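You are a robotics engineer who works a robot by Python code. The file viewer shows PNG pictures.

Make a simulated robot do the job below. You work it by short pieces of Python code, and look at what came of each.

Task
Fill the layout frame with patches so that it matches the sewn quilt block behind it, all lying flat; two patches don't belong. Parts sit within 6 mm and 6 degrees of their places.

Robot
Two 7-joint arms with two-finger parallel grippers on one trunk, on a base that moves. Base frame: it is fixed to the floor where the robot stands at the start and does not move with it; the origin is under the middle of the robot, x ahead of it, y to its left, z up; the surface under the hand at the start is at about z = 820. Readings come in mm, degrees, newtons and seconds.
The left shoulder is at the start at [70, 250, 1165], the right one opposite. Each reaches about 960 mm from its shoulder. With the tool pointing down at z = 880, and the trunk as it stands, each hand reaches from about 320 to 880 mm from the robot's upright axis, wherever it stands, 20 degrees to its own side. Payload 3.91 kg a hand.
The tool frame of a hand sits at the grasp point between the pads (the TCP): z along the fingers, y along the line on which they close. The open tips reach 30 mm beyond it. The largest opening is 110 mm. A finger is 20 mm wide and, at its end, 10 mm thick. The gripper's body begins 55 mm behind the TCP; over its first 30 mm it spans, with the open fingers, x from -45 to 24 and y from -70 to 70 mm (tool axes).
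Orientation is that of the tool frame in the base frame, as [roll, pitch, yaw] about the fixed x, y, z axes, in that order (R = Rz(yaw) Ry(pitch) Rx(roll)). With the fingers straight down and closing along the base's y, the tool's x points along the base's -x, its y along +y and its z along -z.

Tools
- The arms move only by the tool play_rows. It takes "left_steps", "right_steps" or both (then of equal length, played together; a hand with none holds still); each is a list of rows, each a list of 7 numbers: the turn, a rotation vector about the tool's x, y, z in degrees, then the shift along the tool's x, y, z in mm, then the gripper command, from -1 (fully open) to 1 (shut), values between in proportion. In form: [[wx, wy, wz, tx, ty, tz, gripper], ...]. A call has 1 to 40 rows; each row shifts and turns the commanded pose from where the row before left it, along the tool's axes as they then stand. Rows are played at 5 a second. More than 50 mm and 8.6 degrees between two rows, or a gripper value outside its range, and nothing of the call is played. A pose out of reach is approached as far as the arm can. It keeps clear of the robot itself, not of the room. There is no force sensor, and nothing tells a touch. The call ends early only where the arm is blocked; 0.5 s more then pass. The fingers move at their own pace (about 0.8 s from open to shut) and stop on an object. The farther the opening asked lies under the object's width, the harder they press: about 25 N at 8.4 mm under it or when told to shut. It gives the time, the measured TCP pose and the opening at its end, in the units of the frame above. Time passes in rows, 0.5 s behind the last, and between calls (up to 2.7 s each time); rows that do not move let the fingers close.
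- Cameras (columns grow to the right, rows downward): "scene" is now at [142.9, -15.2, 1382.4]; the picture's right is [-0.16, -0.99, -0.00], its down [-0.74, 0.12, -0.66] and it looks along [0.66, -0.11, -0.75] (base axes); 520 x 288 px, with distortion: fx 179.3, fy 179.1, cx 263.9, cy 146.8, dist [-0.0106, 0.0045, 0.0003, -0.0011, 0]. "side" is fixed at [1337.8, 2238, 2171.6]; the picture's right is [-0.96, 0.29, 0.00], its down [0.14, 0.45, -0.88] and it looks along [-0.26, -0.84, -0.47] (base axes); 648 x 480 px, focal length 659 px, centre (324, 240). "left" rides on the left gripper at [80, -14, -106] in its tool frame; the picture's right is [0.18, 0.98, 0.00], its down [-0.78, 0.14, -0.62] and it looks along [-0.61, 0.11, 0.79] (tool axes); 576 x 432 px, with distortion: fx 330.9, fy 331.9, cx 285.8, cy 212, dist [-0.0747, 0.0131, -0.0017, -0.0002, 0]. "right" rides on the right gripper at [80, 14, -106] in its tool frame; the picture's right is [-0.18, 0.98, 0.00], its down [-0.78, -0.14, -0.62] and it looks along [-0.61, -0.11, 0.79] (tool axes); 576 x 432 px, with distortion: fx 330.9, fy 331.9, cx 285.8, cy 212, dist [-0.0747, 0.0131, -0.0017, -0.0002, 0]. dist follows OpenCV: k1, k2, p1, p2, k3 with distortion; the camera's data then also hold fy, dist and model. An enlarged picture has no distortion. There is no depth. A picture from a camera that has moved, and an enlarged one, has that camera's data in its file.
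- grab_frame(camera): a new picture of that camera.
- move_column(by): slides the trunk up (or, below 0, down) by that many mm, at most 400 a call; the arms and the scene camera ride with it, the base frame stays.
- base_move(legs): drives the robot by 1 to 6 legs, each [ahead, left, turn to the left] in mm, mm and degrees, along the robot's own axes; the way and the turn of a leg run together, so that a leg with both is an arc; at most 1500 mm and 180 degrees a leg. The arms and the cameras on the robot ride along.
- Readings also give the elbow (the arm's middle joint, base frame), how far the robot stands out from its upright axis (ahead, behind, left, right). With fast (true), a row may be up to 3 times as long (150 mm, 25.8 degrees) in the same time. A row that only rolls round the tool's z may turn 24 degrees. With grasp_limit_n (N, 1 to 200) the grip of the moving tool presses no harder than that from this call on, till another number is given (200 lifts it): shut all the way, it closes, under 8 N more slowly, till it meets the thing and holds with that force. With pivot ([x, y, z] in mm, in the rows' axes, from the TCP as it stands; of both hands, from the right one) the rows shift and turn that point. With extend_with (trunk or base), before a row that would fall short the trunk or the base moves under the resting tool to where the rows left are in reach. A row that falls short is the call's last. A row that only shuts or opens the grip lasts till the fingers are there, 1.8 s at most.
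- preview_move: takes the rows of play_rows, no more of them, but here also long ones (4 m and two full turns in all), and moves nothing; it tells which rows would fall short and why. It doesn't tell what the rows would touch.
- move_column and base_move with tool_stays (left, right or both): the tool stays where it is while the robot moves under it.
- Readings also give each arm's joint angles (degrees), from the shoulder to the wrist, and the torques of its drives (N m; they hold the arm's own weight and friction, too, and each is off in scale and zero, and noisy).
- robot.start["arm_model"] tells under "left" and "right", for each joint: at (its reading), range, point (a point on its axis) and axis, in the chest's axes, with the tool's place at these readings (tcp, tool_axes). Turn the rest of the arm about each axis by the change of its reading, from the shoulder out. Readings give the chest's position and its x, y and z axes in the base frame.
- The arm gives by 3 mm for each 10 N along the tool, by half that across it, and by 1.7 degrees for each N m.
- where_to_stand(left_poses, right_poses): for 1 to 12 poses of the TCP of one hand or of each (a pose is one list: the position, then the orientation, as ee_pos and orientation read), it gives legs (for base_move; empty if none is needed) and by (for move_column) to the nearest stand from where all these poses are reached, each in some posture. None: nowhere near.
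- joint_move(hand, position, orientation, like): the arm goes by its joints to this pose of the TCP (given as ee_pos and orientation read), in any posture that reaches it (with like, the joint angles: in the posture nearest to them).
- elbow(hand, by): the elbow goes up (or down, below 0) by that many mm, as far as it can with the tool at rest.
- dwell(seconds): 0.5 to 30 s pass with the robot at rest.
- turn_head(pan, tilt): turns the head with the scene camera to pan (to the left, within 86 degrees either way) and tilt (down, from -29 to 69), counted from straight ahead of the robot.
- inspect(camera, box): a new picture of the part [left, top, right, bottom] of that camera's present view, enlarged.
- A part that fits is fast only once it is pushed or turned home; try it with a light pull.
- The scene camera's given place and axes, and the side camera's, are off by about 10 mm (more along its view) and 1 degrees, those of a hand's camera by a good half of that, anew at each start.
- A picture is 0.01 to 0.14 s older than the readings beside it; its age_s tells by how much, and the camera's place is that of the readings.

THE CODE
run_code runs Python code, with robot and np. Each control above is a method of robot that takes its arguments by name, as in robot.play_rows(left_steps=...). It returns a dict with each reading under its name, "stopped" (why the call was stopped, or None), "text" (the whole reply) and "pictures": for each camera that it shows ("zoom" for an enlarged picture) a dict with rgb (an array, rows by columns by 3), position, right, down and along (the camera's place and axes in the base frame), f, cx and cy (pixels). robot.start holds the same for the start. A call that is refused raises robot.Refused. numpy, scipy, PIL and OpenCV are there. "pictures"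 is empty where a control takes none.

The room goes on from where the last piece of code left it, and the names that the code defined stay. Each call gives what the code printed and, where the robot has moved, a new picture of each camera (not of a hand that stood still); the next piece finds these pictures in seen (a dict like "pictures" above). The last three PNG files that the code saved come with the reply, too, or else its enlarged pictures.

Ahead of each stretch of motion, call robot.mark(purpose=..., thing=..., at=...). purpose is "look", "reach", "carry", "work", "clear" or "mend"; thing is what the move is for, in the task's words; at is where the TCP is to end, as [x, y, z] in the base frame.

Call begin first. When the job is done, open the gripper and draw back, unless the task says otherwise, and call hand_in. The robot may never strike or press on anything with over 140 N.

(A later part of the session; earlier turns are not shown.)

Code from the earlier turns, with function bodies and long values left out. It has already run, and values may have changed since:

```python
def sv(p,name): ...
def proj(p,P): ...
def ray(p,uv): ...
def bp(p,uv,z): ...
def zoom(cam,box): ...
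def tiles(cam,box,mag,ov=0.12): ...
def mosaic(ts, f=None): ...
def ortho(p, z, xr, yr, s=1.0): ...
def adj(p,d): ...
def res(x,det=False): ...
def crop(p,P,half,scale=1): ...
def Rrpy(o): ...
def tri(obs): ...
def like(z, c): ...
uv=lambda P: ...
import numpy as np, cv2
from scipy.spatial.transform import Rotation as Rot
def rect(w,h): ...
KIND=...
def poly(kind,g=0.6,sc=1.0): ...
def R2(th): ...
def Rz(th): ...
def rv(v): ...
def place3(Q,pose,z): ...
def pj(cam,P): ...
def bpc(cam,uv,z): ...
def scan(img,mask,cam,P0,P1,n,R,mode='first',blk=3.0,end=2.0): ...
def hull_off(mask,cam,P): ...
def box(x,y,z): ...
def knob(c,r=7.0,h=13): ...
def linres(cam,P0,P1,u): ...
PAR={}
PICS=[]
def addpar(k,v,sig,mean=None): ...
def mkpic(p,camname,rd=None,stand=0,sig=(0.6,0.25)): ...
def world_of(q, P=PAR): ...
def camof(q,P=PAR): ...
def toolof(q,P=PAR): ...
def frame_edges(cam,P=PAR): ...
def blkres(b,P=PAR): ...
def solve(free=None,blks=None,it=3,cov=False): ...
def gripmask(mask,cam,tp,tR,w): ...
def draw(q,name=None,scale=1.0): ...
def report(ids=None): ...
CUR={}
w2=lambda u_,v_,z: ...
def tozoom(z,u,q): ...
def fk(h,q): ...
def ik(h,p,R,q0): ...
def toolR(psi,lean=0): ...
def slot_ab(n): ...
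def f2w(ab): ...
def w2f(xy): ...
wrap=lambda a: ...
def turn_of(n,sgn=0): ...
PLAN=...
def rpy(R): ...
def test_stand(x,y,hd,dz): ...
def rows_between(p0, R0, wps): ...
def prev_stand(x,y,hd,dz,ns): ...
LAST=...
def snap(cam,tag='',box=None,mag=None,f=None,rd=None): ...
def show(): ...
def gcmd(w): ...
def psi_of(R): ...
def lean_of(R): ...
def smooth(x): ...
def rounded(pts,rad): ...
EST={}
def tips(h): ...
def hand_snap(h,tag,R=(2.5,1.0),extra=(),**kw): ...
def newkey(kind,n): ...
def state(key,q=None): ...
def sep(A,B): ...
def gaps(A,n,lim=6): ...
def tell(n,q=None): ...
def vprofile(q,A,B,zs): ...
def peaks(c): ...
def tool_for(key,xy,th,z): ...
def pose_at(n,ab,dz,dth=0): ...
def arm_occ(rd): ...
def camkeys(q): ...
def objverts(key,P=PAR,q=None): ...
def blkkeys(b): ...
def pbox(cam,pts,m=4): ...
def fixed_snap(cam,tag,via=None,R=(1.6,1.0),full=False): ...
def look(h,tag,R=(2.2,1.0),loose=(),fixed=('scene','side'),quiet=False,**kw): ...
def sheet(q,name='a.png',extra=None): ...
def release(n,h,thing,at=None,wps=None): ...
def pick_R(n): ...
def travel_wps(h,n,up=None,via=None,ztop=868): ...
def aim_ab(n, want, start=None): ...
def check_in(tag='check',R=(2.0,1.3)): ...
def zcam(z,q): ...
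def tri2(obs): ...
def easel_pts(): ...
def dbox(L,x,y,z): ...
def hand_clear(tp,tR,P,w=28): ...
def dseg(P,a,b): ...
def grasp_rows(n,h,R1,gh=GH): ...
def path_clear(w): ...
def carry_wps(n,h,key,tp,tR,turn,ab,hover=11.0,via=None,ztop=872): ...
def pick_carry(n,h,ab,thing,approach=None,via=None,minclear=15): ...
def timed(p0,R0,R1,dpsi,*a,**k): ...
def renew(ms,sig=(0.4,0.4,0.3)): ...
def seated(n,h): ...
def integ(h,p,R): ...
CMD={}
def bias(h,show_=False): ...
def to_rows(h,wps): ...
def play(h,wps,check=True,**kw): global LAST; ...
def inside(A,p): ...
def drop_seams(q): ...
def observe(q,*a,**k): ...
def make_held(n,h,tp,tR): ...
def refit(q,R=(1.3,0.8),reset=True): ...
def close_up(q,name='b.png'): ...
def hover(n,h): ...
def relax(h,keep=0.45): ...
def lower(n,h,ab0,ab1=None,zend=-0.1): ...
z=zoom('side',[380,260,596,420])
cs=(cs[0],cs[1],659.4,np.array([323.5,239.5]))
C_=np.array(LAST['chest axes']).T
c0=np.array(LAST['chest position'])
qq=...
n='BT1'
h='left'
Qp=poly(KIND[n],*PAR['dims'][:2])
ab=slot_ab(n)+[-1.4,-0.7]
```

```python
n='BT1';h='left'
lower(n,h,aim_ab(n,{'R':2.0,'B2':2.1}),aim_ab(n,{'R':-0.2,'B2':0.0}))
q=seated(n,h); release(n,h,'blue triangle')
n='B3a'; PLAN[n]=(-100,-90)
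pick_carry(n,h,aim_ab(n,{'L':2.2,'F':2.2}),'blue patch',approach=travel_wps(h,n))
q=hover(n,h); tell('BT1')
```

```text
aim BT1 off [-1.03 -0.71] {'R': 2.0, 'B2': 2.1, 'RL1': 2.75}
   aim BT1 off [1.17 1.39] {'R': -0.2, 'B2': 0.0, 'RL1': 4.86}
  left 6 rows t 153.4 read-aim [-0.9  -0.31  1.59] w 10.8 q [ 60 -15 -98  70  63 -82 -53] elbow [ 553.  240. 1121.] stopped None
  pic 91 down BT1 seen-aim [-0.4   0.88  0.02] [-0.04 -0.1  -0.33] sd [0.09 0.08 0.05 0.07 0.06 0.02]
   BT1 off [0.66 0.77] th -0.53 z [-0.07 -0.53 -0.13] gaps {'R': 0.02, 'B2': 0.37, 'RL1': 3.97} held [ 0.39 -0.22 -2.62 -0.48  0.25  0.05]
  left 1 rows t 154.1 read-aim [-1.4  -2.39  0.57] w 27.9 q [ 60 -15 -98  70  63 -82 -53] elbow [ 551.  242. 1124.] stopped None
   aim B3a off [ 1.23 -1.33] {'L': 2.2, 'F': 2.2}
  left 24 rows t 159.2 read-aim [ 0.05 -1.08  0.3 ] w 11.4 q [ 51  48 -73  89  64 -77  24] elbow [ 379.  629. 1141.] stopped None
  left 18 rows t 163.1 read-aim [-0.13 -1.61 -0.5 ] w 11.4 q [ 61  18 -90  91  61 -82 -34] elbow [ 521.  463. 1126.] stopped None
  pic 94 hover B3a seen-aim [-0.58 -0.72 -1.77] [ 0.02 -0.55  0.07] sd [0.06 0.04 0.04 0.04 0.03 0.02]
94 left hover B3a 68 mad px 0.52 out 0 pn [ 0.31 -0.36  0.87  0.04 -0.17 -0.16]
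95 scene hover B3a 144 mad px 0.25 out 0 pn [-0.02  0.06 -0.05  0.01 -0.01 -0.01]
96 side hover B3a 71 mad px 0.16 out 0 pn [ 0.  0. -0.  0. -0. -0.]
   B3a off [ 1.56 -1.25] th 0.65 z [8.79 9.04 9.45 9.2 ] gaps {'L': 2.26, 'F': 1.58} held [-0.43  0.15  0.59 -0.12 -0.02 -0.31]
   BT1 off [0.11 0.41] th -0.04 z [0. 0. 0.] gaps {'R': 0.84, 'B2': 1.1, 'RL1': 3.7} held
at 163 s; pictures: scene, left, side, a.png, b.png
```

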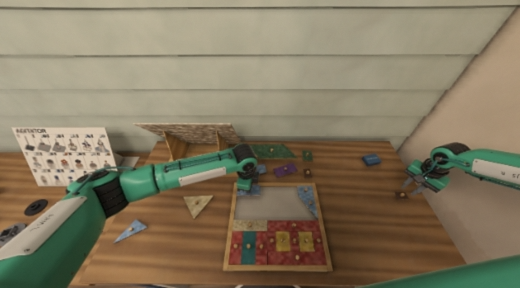

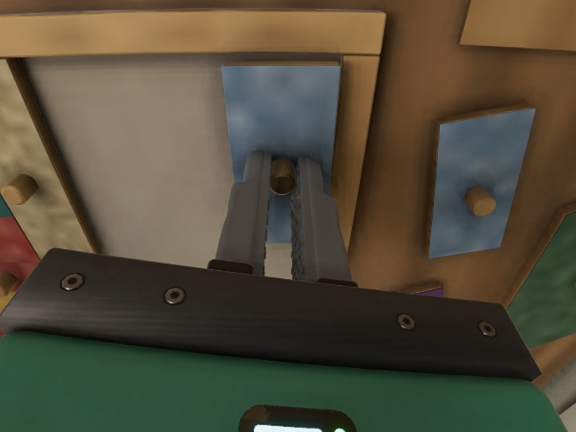

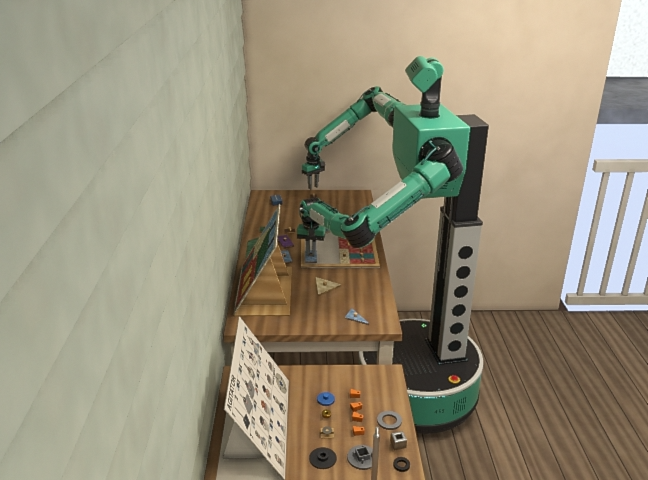

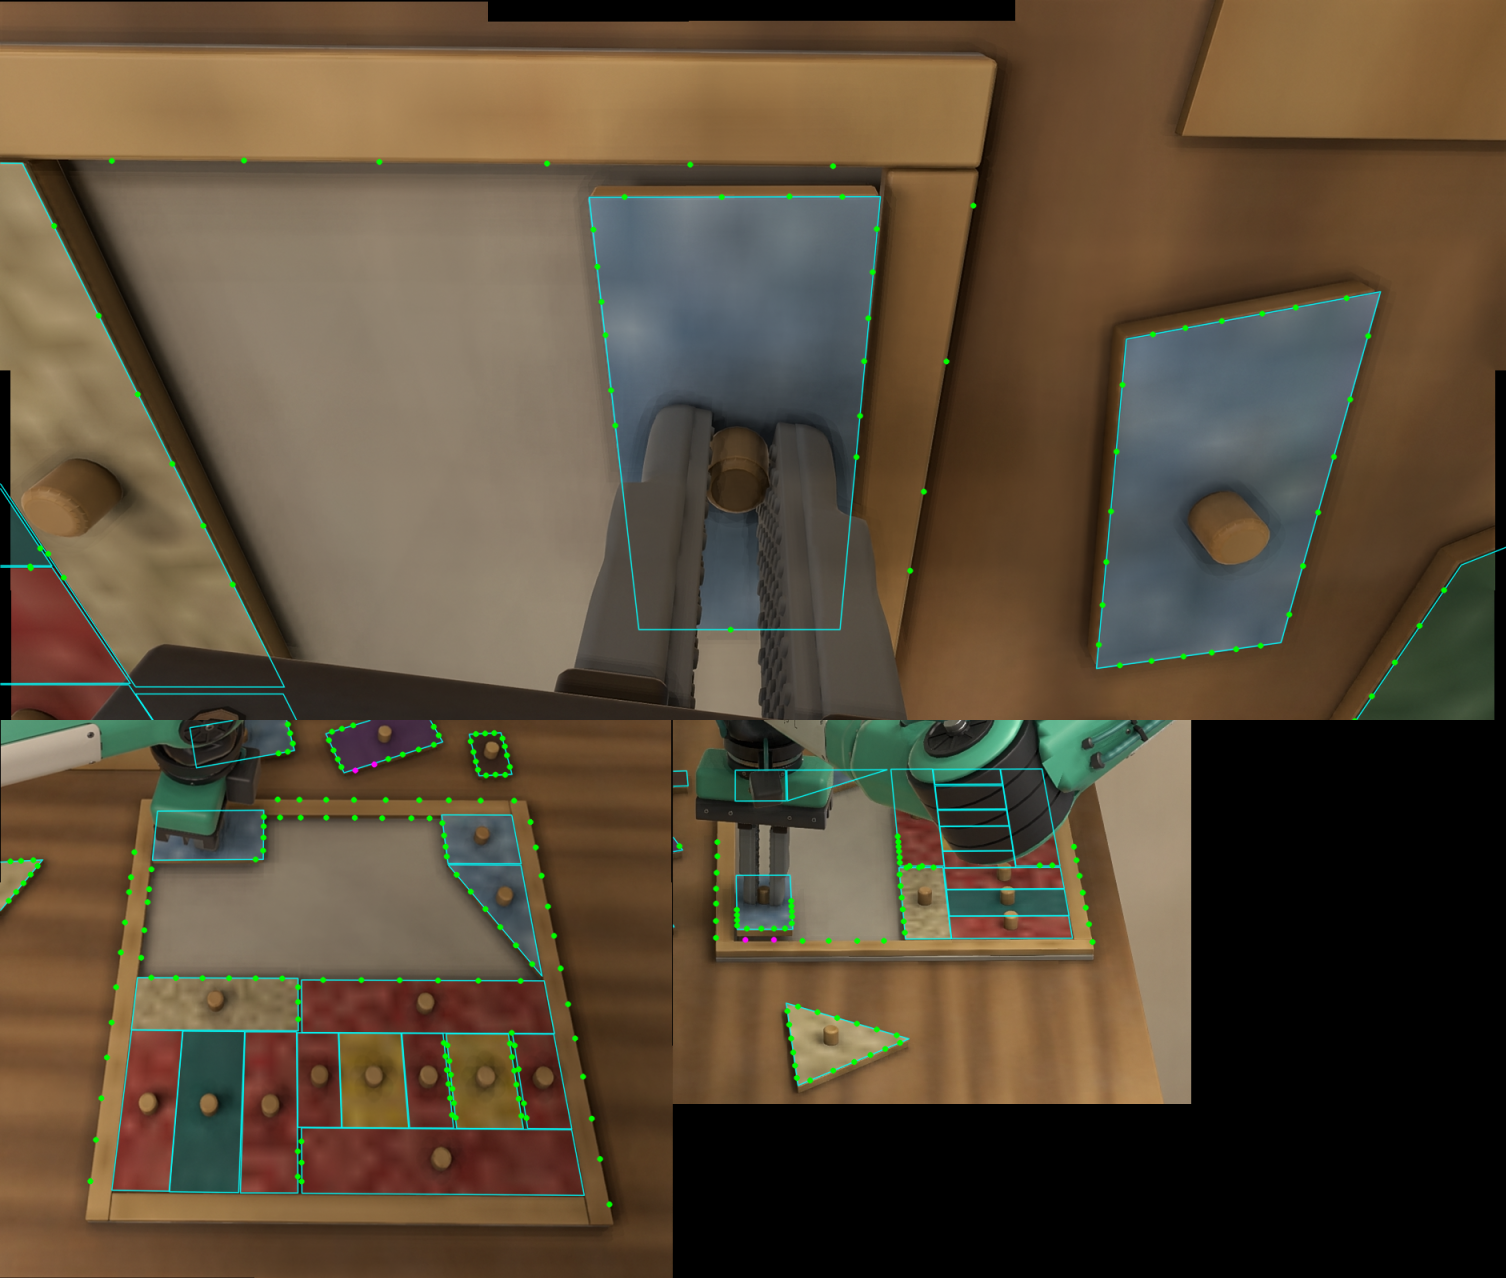

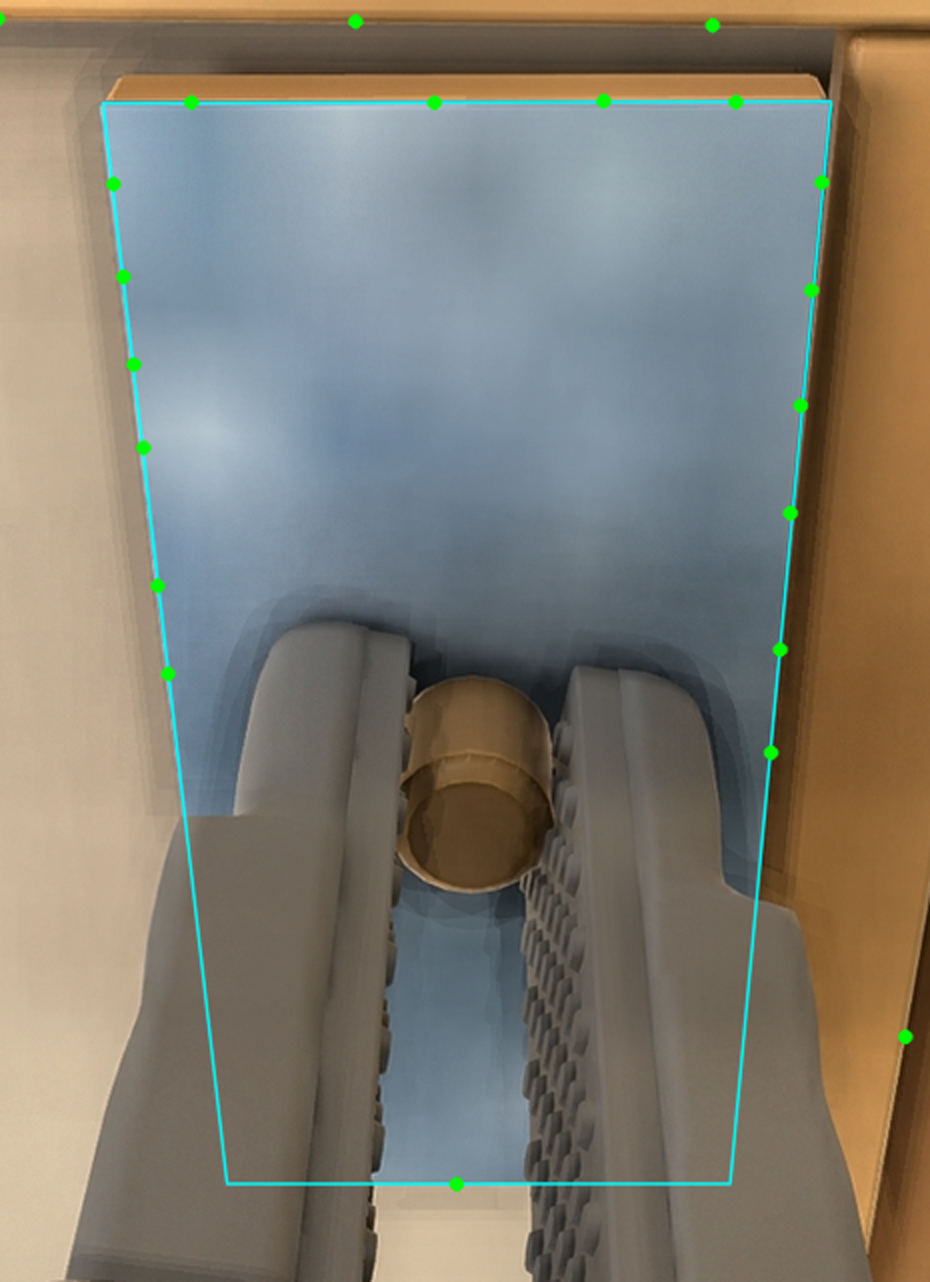

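```python
def relax(h,keep=0.45):
    b=bias(h); p0,R0=CMD[h][0]+b[:3],rv(b[3:])@CMD[h][1]; p,R=EST[h]
    EST[h]=(p0+(p-p0)*[keep,keep,0.8],rv(np.degrees(Rot.from_matrix(R@R0.T).as_rotvec())*(keep+0.15))@R0)
lower.__defaults__=(None,0.1)
n='B3a';h='left'
lower(n,h,aim_ab(n,{'L':1.9,'F':2.0}),aim_ab(n,{'L':-0.4,'F':-0.4}))
q=seated(n,h); release(n,h,'blue patch')
n='BT2'; PLAN[n]=(-20,0)
ab=aim_ab(n,{'L':2.2,'B3a':1.9})
pick_carry(n,h,ab,'blue triangle',approach=travel_wps(h,n))
q=hover(n,h); tell('B3a')
```

```text
aim B3a off [ 0.93 -1.13] {'L': 1.9, 'F': 2.0}
   aim B3a off [-1.37  1.27] {'L': -0.4, 'F': -0.4}
  left 6 rows t 164.4 read-aim [-1.51 -1.39  0.48] w 11.4 q [ 60  17 -90  90  61 -81 -35] elbow [ 522.  463. 1124.] stopped None
  pic 97 down B3a seen-aim [-0.88 -0.56 -0.12] [-0.18  0.1  -0.12] sd [0.06 0.04 0.04 0.04 0.04 0.02]
   B3a off [-0.45  0.54] th -0.10 z [-0.28  0.2   0.16 -0.32] gaps {'L': 0.48, 'F': 0.25} held [-0.4   0.15  0.61 -0.15 -0.01 -0.4 ]
  left 1 rows t 165.4 read-aim [1.27 0.67 0.41] w 28.0 q [ 60  17 -90  90  61 -81 -36] elbow [ 525.  463. 1121.] stopped None
   aim BT2 off [ 1.23 -0.52] {'L': 2.2, 'B3a': 1.9, 'BE': 2.07}
  left 19 rows t 169.9 read-aim [ 0.94 -0.24 -0.1 ] w 11.0 q [ 47  74 -82 107  67 -62 -18] elbow [ 239.  699. 1227.] stopped None
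  left 15 rows t 173.2 read-aim [-0.78 -1.46 -1.5 ] w 11.0 q [ 52  24 -83 102  54 -88  47] elbow [ 476.  501. 1086.] stopped None
  pic 100 hover BT2 seen-aim [ 0.25 -0.34 -1.99] [-0.17  0.05 -0.36] sd [0.08 0.08 0.08 0.07 0.08 0.03]
100 left hover BT2 48 mad px 0.56 out 0 pn [ 0.36 -0.64 -0.15  0.03  0.04 -0.02]
101 scene hover BT2 126 mad px 0.22 out 0 pn [ 0.06 -0.02 -0.18  0.01 -0.   -0.02]
102 side hover BT2 86 mad px 0.21 out 0 pn [-0.  0. -0.  0.  0. -0.]
   BT2 off [ 1.53 -0.72] th -0.39 z [9.44 8.7  8.84] gaps {'L': 2.07, 'B3a': 2.49, 'BE': 1.99} held [-0.06 -0.54 -0.04 -0.02 -0.36  0.3 ]
   B3a off [-0.41  0.75] th -0.44 z [0. 0. 0. 0.] gaps {'L': 0.38, 'F': -0.24} held
at 173 s; pictures: scene, left, side, a.png, b.png
```

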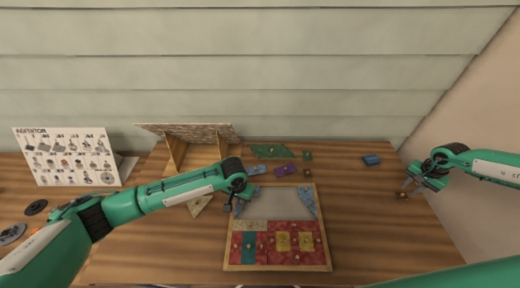

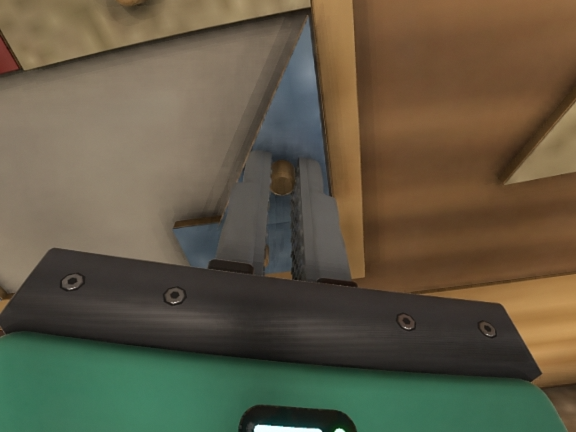

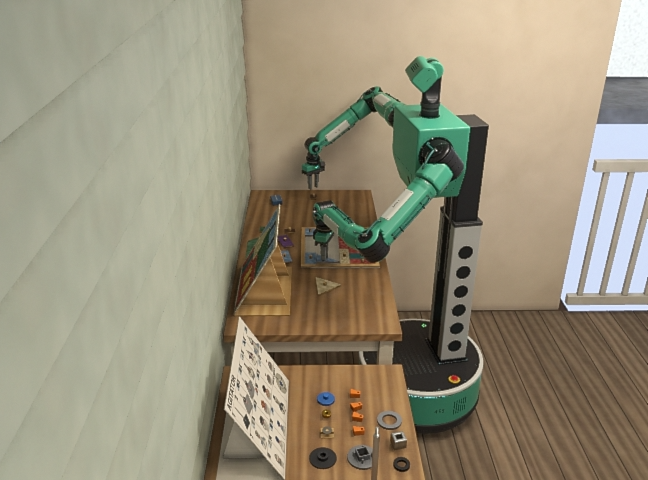

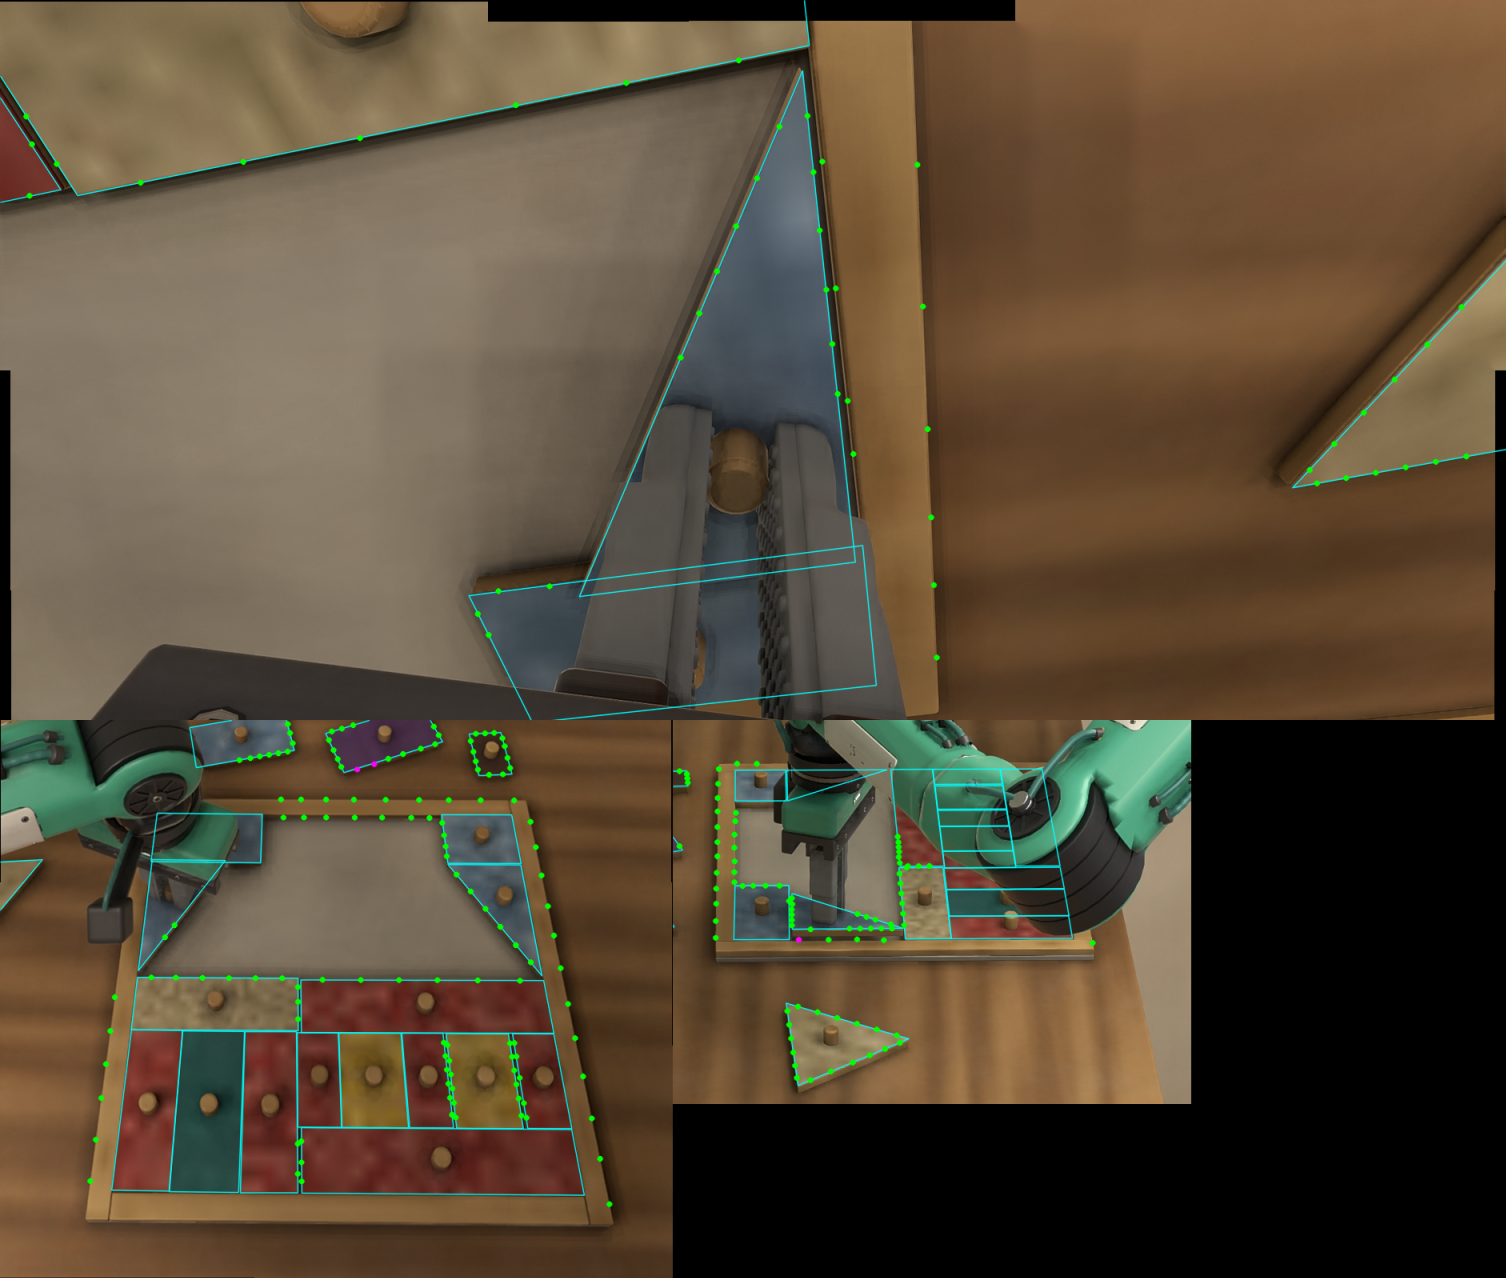

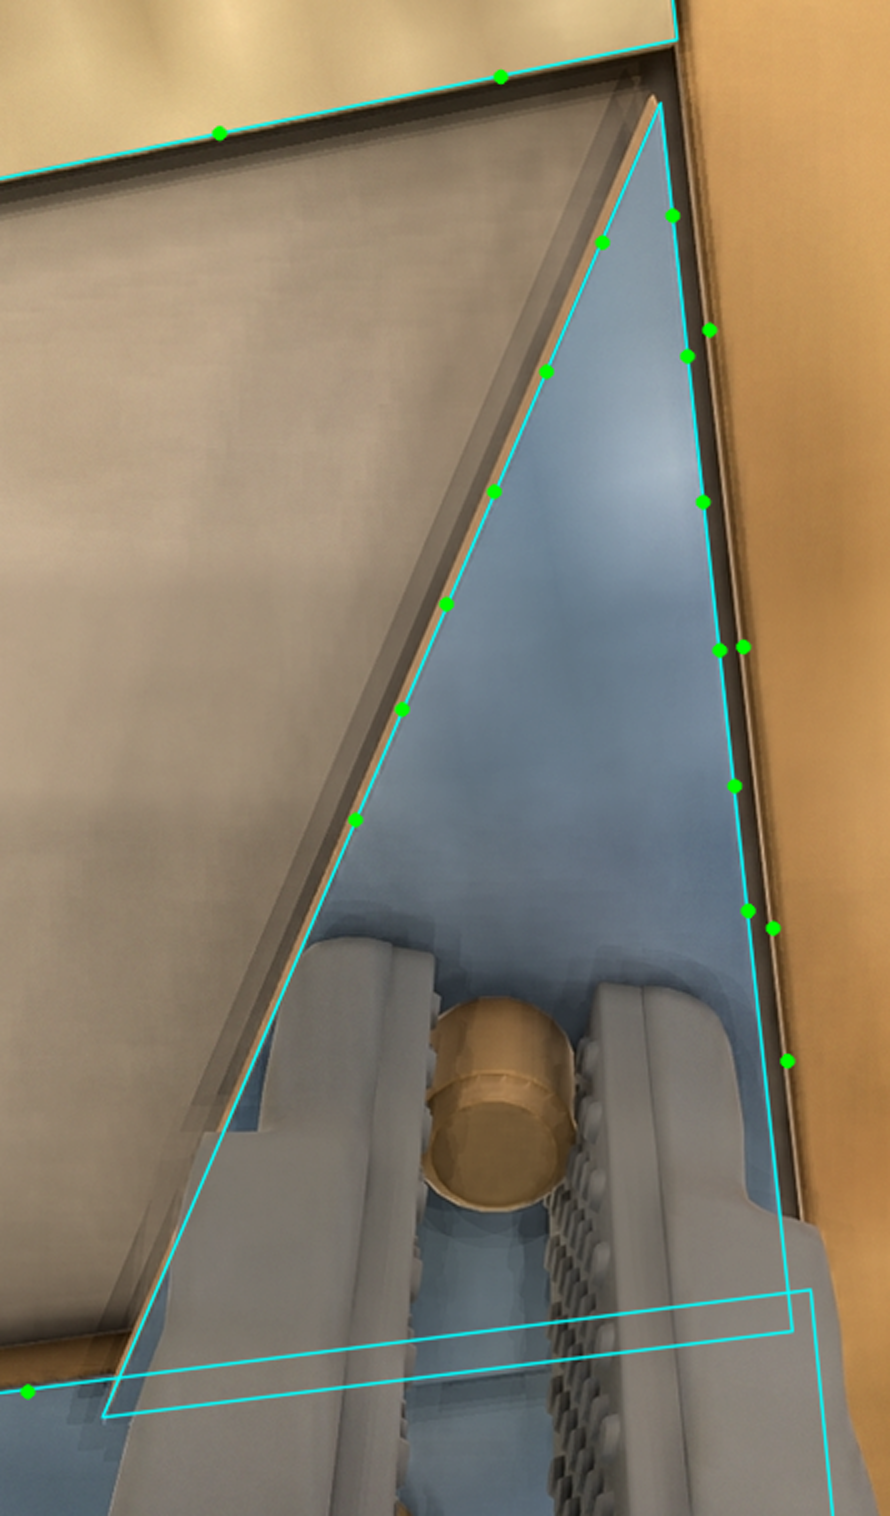

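```python
carry_wps.__defaults__=(12.5,None,872)
n='BT2';h='left'
lower(n,h,aim_ab(n,{'L':2.0,'B3a':'BE'}),aim_ab(n,{'L':-0.3,'B3a':-0.2}))
q=seated(n,h); release(n,h,'blue triangle')
n='GT'; PLAN[n]=(-150,-180)
Qp=poly(KIND[n],*PAR['dims'][:2]); ab=slot_ab(n)+[1.6,0.25]; print(gaps(Qp+ab,n))
pick_carry(n,h,ab,'beige gable',approach=travel_wps(h,n))
q=hover(n,h); tell('BT2'); tell('B3a')
```

```text
aim BT2 off [ 1.03 -0.54] {'L': 2.0, 'B3a': 2.03, 'BE': 2.03}
   aim BT2 off [-1.27  1.7 ] {'L': -0.3, 'B3a': -0.2, 'BE': 4.27}
  left 6 rows t 174.6 read-aim [-0.23 -0.8   0.47] w 11.0 q [ 51  24 -83 101  53 -87  46] elbow [ 471.  499. 1083.] stopped None
  pic 103 down BT2 seen-aim [-0.86 -0.45 -0.27] [ 0.11 -0.01 -0.04] sd [0.11 0.07 0.13 0.06 0.1  0.04]
   BT2 off [-0.7   1.05] th -0.04 z [-0.07 -0.17 -0.12] gaps {'L': 0.22, 'B3a': 0.51, 'BE': 3.66} held [-0.09 -0.47 -0.04  0.03 -0.36  0.24]
  left 1 rows t 175.2 read-aim [1.32 0.55 1.64] w 28.1 q [ 51  24 -83 101  53 -87  46] elbow [ 471.  499. 1083.] stopped None
{'L': 2.94, 'B3a': 1.6, 'BE': 1.8, 'RL1': 3.05, 'BT2': 3.19}
  left 15 rows t 178.6 read-aim [-0.23 -1.32  0.4 ] w 10.8 q [ 43  44 -70 104  55 -84  80] elbow [ 374.  602. 1098.] stopped None
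  left 29 rows t 184.8 read-aim [-0.56 -0.95 -0.1 ] w 10.8 q [  65   19 -101  105   62  -78  -69] elbow [ 530.  477. 1150.] stopped None
  pic 106 hover GT seen-aim [ 0.13  0.27 -1.58] [-0.16 -0.02 -0.19] sd [0.08 0.06 0.05 0.03 0.05 0.02]
106 left hover GT 106 mad px 0.20 out 0 pn [ 0.54 -1.12 -0.3  -0.01 -0.12 -0.  ]
107 scene hover GT 120 mad px 0.22 out 0 pn [ 0.08 -0.01 -0.34  0.   -0.   -0.01]
108 side hover GT 68 mad px 0.18 out 0 pn [-0.  0. -0.  0.  0. -0.]
   GT off [1.69 0.03] th 0.09 z [10.78 10.94 11.19] gaps {'L': 3.08, 'B3a': 1.99, 'BE': 1.5, 'RL1': 2.91, 'BT2': 3.33} held [ 0.31 -0.31  0.28  0.04  0.14  0.07]
   BT2 off [-0.67  1.11] th -0.02 z [0. 0. 0.] gaps {'L': 0.27, 'B3a': 0.6, 'BE': 3.68} held 
   B3a off [-0.63  0.92] th -0.35 z [0. 0. 0. 0.] gaps {'L': 0.19, 'F': -0.34, 'BT2': 0.6} held
at 185 s; pictures: scene, left, side, a.png, b.png
```

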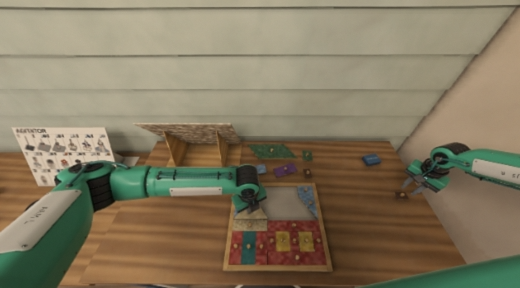

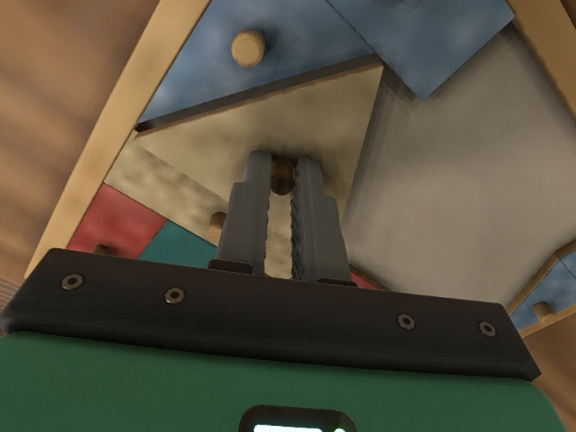

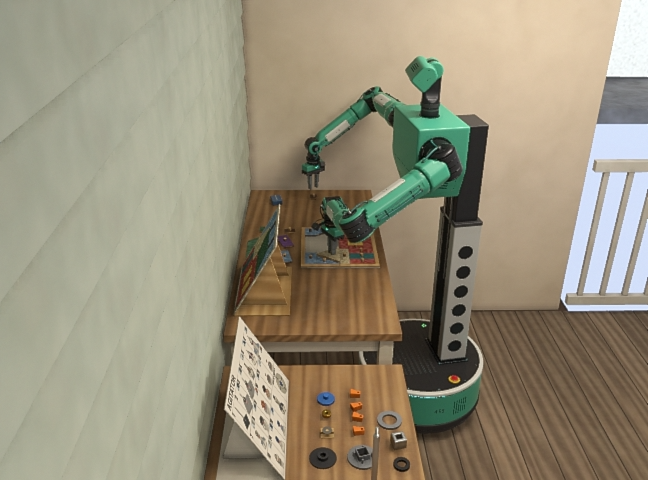

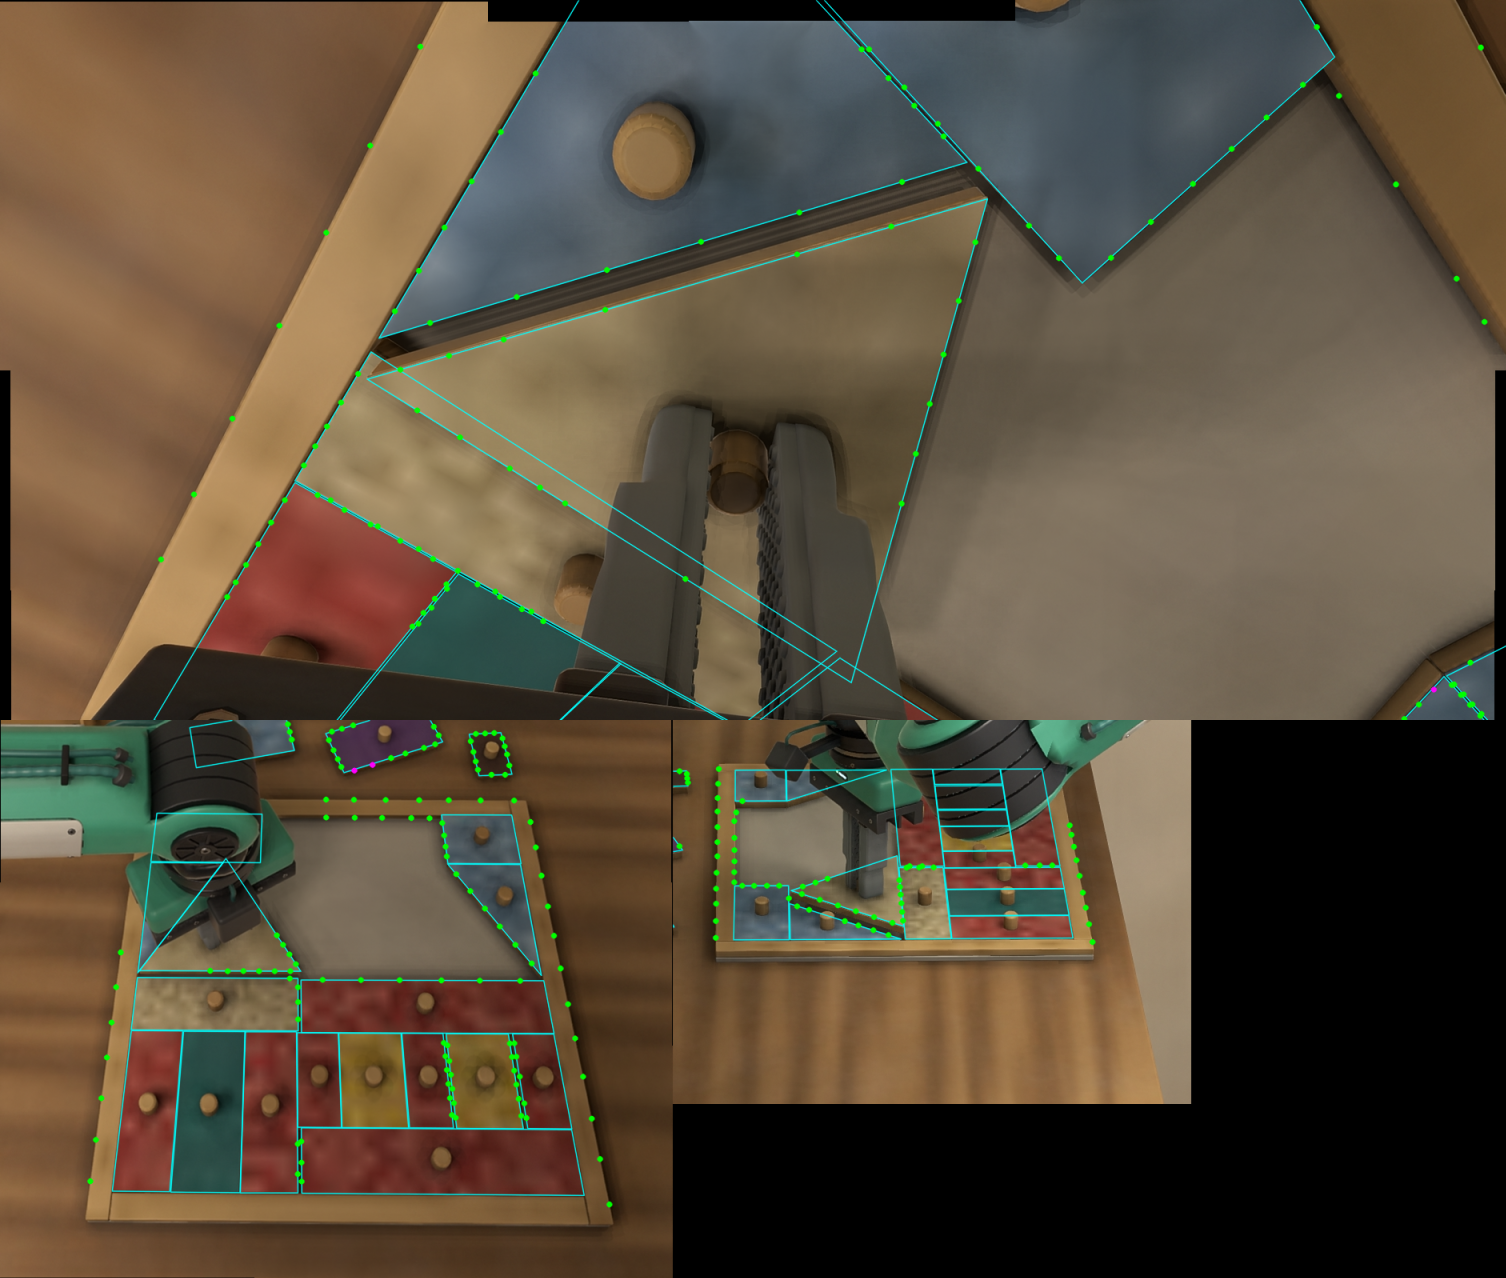

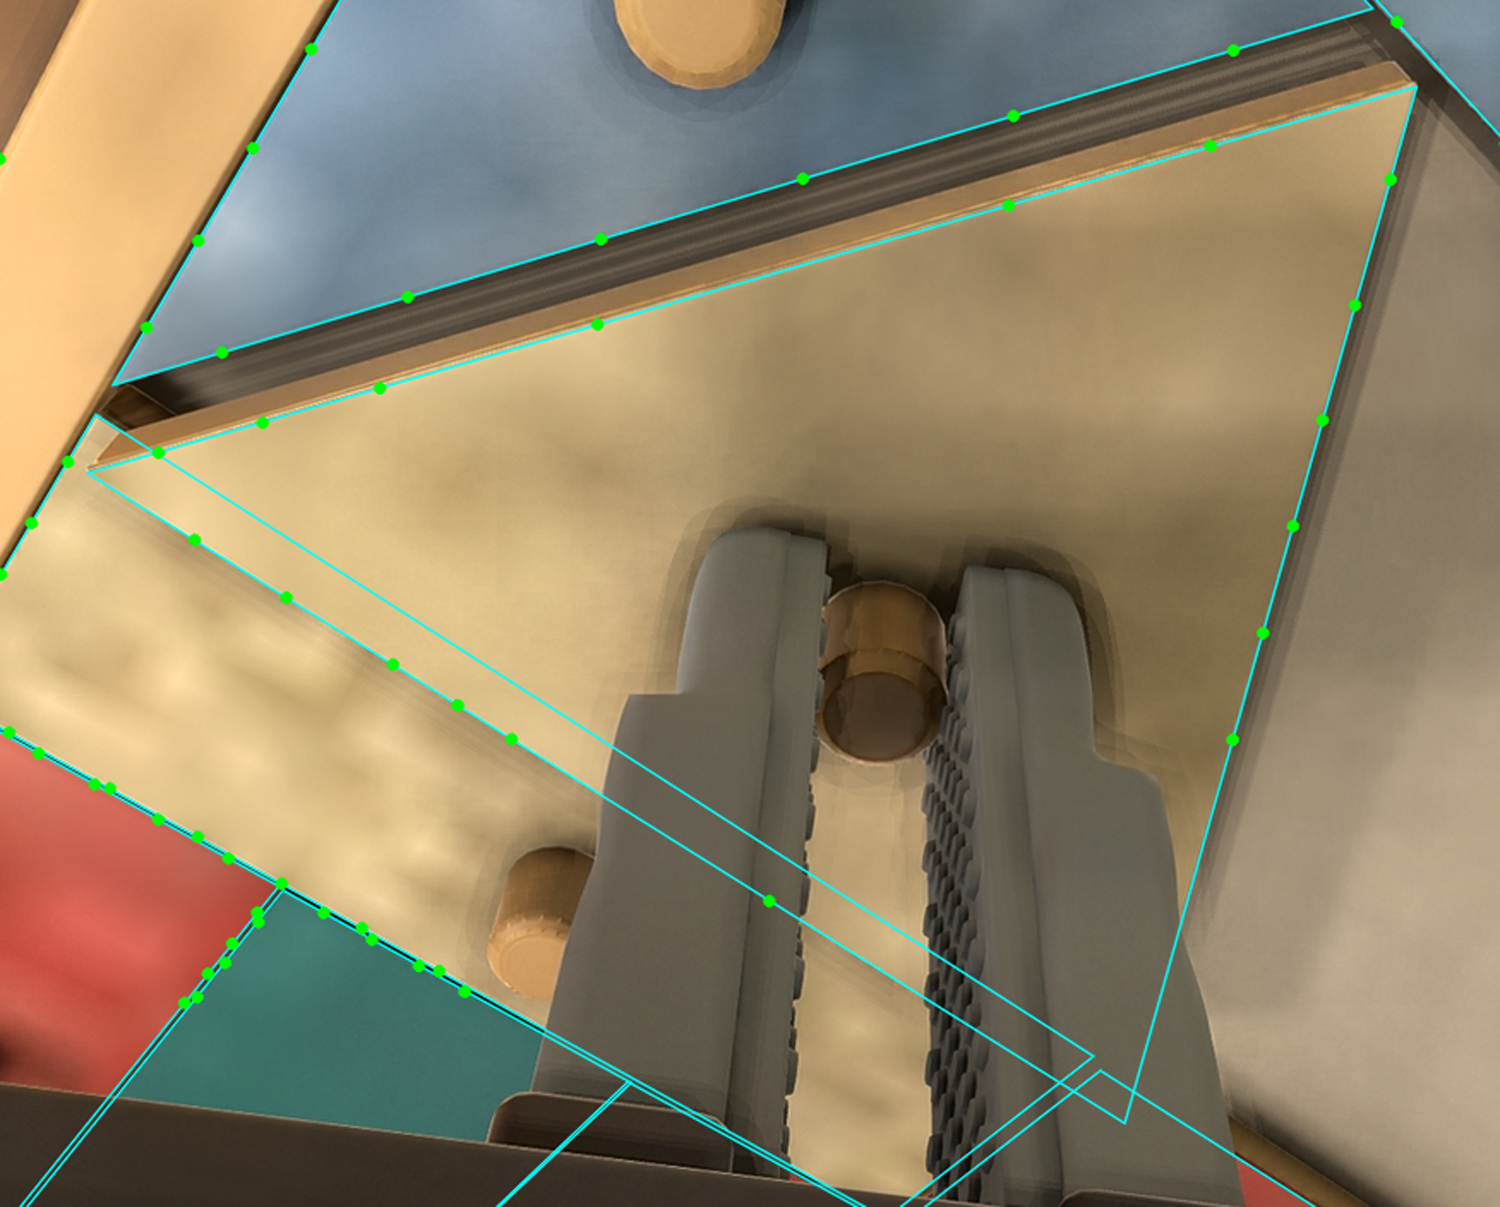

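```python
n='GT';h='left'
lower(n,h,slot_ab(n)+[1.3,0.3],aim_ab(n,{'L':-0.2,'BE':-0.3}))
q=seated(n,h)
def retreat_wps(h,end):
    p0,R0=EST[h]; a=tips(h); R1=toolR(psi_of(R0))
    w=timed(p0,R0,R1,0,[a,np.r_[a[:2],890],end],[(35,60)],0,0)
    return [(p,R,gcmd(28) if (p+30*R[:,2])[2]<868 else -1.0) for p,R,_ in w]
w=retreat_wps(h,w2(540,470,960)); print(path_clear(w))
release(n,h,'beige gable',wps=w)
n='C2';h='right'
q=hand_snap(h,'pre C2',extra=[CUR[n]]); relax(h)
pick_carry(n,h,aim_ab(n,{'B2':2.2,'F':2.2}),'brown chimney patch')
q=hover(n,h); tell('GT'); tell('BT1'); tell('B2')
```

```text
aim GT off [-1.54 -1.86] {'L': -0.2, 'B3a': 3.9, 'BE': -0.3, 'RL1': 3.59, 'BT2': 1.77}
  left 6 rows t 186.3 read-aim [-2.03 -2.07  0.94] w 10.8 q [  64   19 -102  104   61  -77  -69] elbow [ 529.  480. 1146.] stopped None
  pic 109 down GT seen-aim [ 0.21 -0.88 -0.09] [-0.11 -0.31  0.14] sd [0.1  0.07 0.07 0.04 0.07 0.04]
   GT off [-0.73 -1.24] th 0.11 z [-0.15 -0.15  0.3 ] gaps {'L': 0.68, 'B3a': 3.3, 'BE': 0.15, 'RL1': 2.92, 'BT2': 1.98} held [ 0.32 -0.32  0.25  0.03  0.08  0.1 ]
[183. 165. 111. 196. 149.]
  left 15 rows t 190.6 read-aim [ 0.66 -0.58 -1.4 ] w 110.1 q [  76   74  -98  125   74  -75 -106] elbow [ 269.  702. 1281.] stopped None
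  pic 112 pre C2 seen-aim [0.66 0.51 0.  ] [-0.05  0.33  0.23] | cam-aim [-0.81 -0.81  0.01]
112 right pre C2 18 mad px 0.71 out 0 pn [ 0.48  1.65 -0.32 -0.06  0.06  0.01]
   aim C2 off [-0.86 -1.33] {'F': 2.2, 'B2': 2.2, 'BT1': 2.05}
  right 8 rows t 192.5 read-aim [-1.83 -1.29  1.  ] w 11.1 q [  50   85  -90   92  -95   51 -110] elbow [ 391. -568. 1285.] stopped None
  right 18 rows t 197.0 read-aim [ 0.97 -0.53  1.  ] w 11.1 q [  65   43  -97  108 -116   73 -142] elbow [ 597. -394. 1181.] stopped None
  pic 113 hover C2 seen-aim [ 0.91  0.09 -0.39] [-0.1   0.1   0.13] sd [0.05 0.07 0.06 0.04 0.05 0.02]
113 right hover C2 86 mad px 0.48 out 5 pn [ 0.47  1.41 -0.85 -0.13  0.06 -0.07]
114 scene hover C2 107 mad px 0.16 out 0 pn [ 0.14 -0.02 -0.25  0.   -0.   -0.  ]
115 side hover C2 52 mad px 0.27 out 0 pn [ 0. -0.  0. -0. -0.  0.]
   C2 off [-1.15 -0.8 ] th 0.69 z [12.08 12.33 12.21 11.97] gaps {'F': 1.49, 'B2': 2.13, 'BT1': 2.44} held [-0.03 -0.28  0.56  0.04 -0.06 -0.33]
   GT off [-0.8  -1.29] th -0.01 z [0. 0. 0.] gaps {'L': 0.53, 'B3a': 3.34, 'BE': 0.19, 'RL1': 3.06, 'BT2': 2.04} held 
   BT1 off [0.13 0.83] th -0.34 z [0. 0. 0.] gaps {'R': 0.65, 'B2': 0.44, 'RL1': 4.06} held 
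   B2 off [0.39 0.64] th -0.03 z [0. 0. 0. 0.] gaps {'R': 0.56, 'F': 0.22, 'BT1': 0.44} held
at 197 s; pictures: scene, right, left, side, a.png, b.png
```

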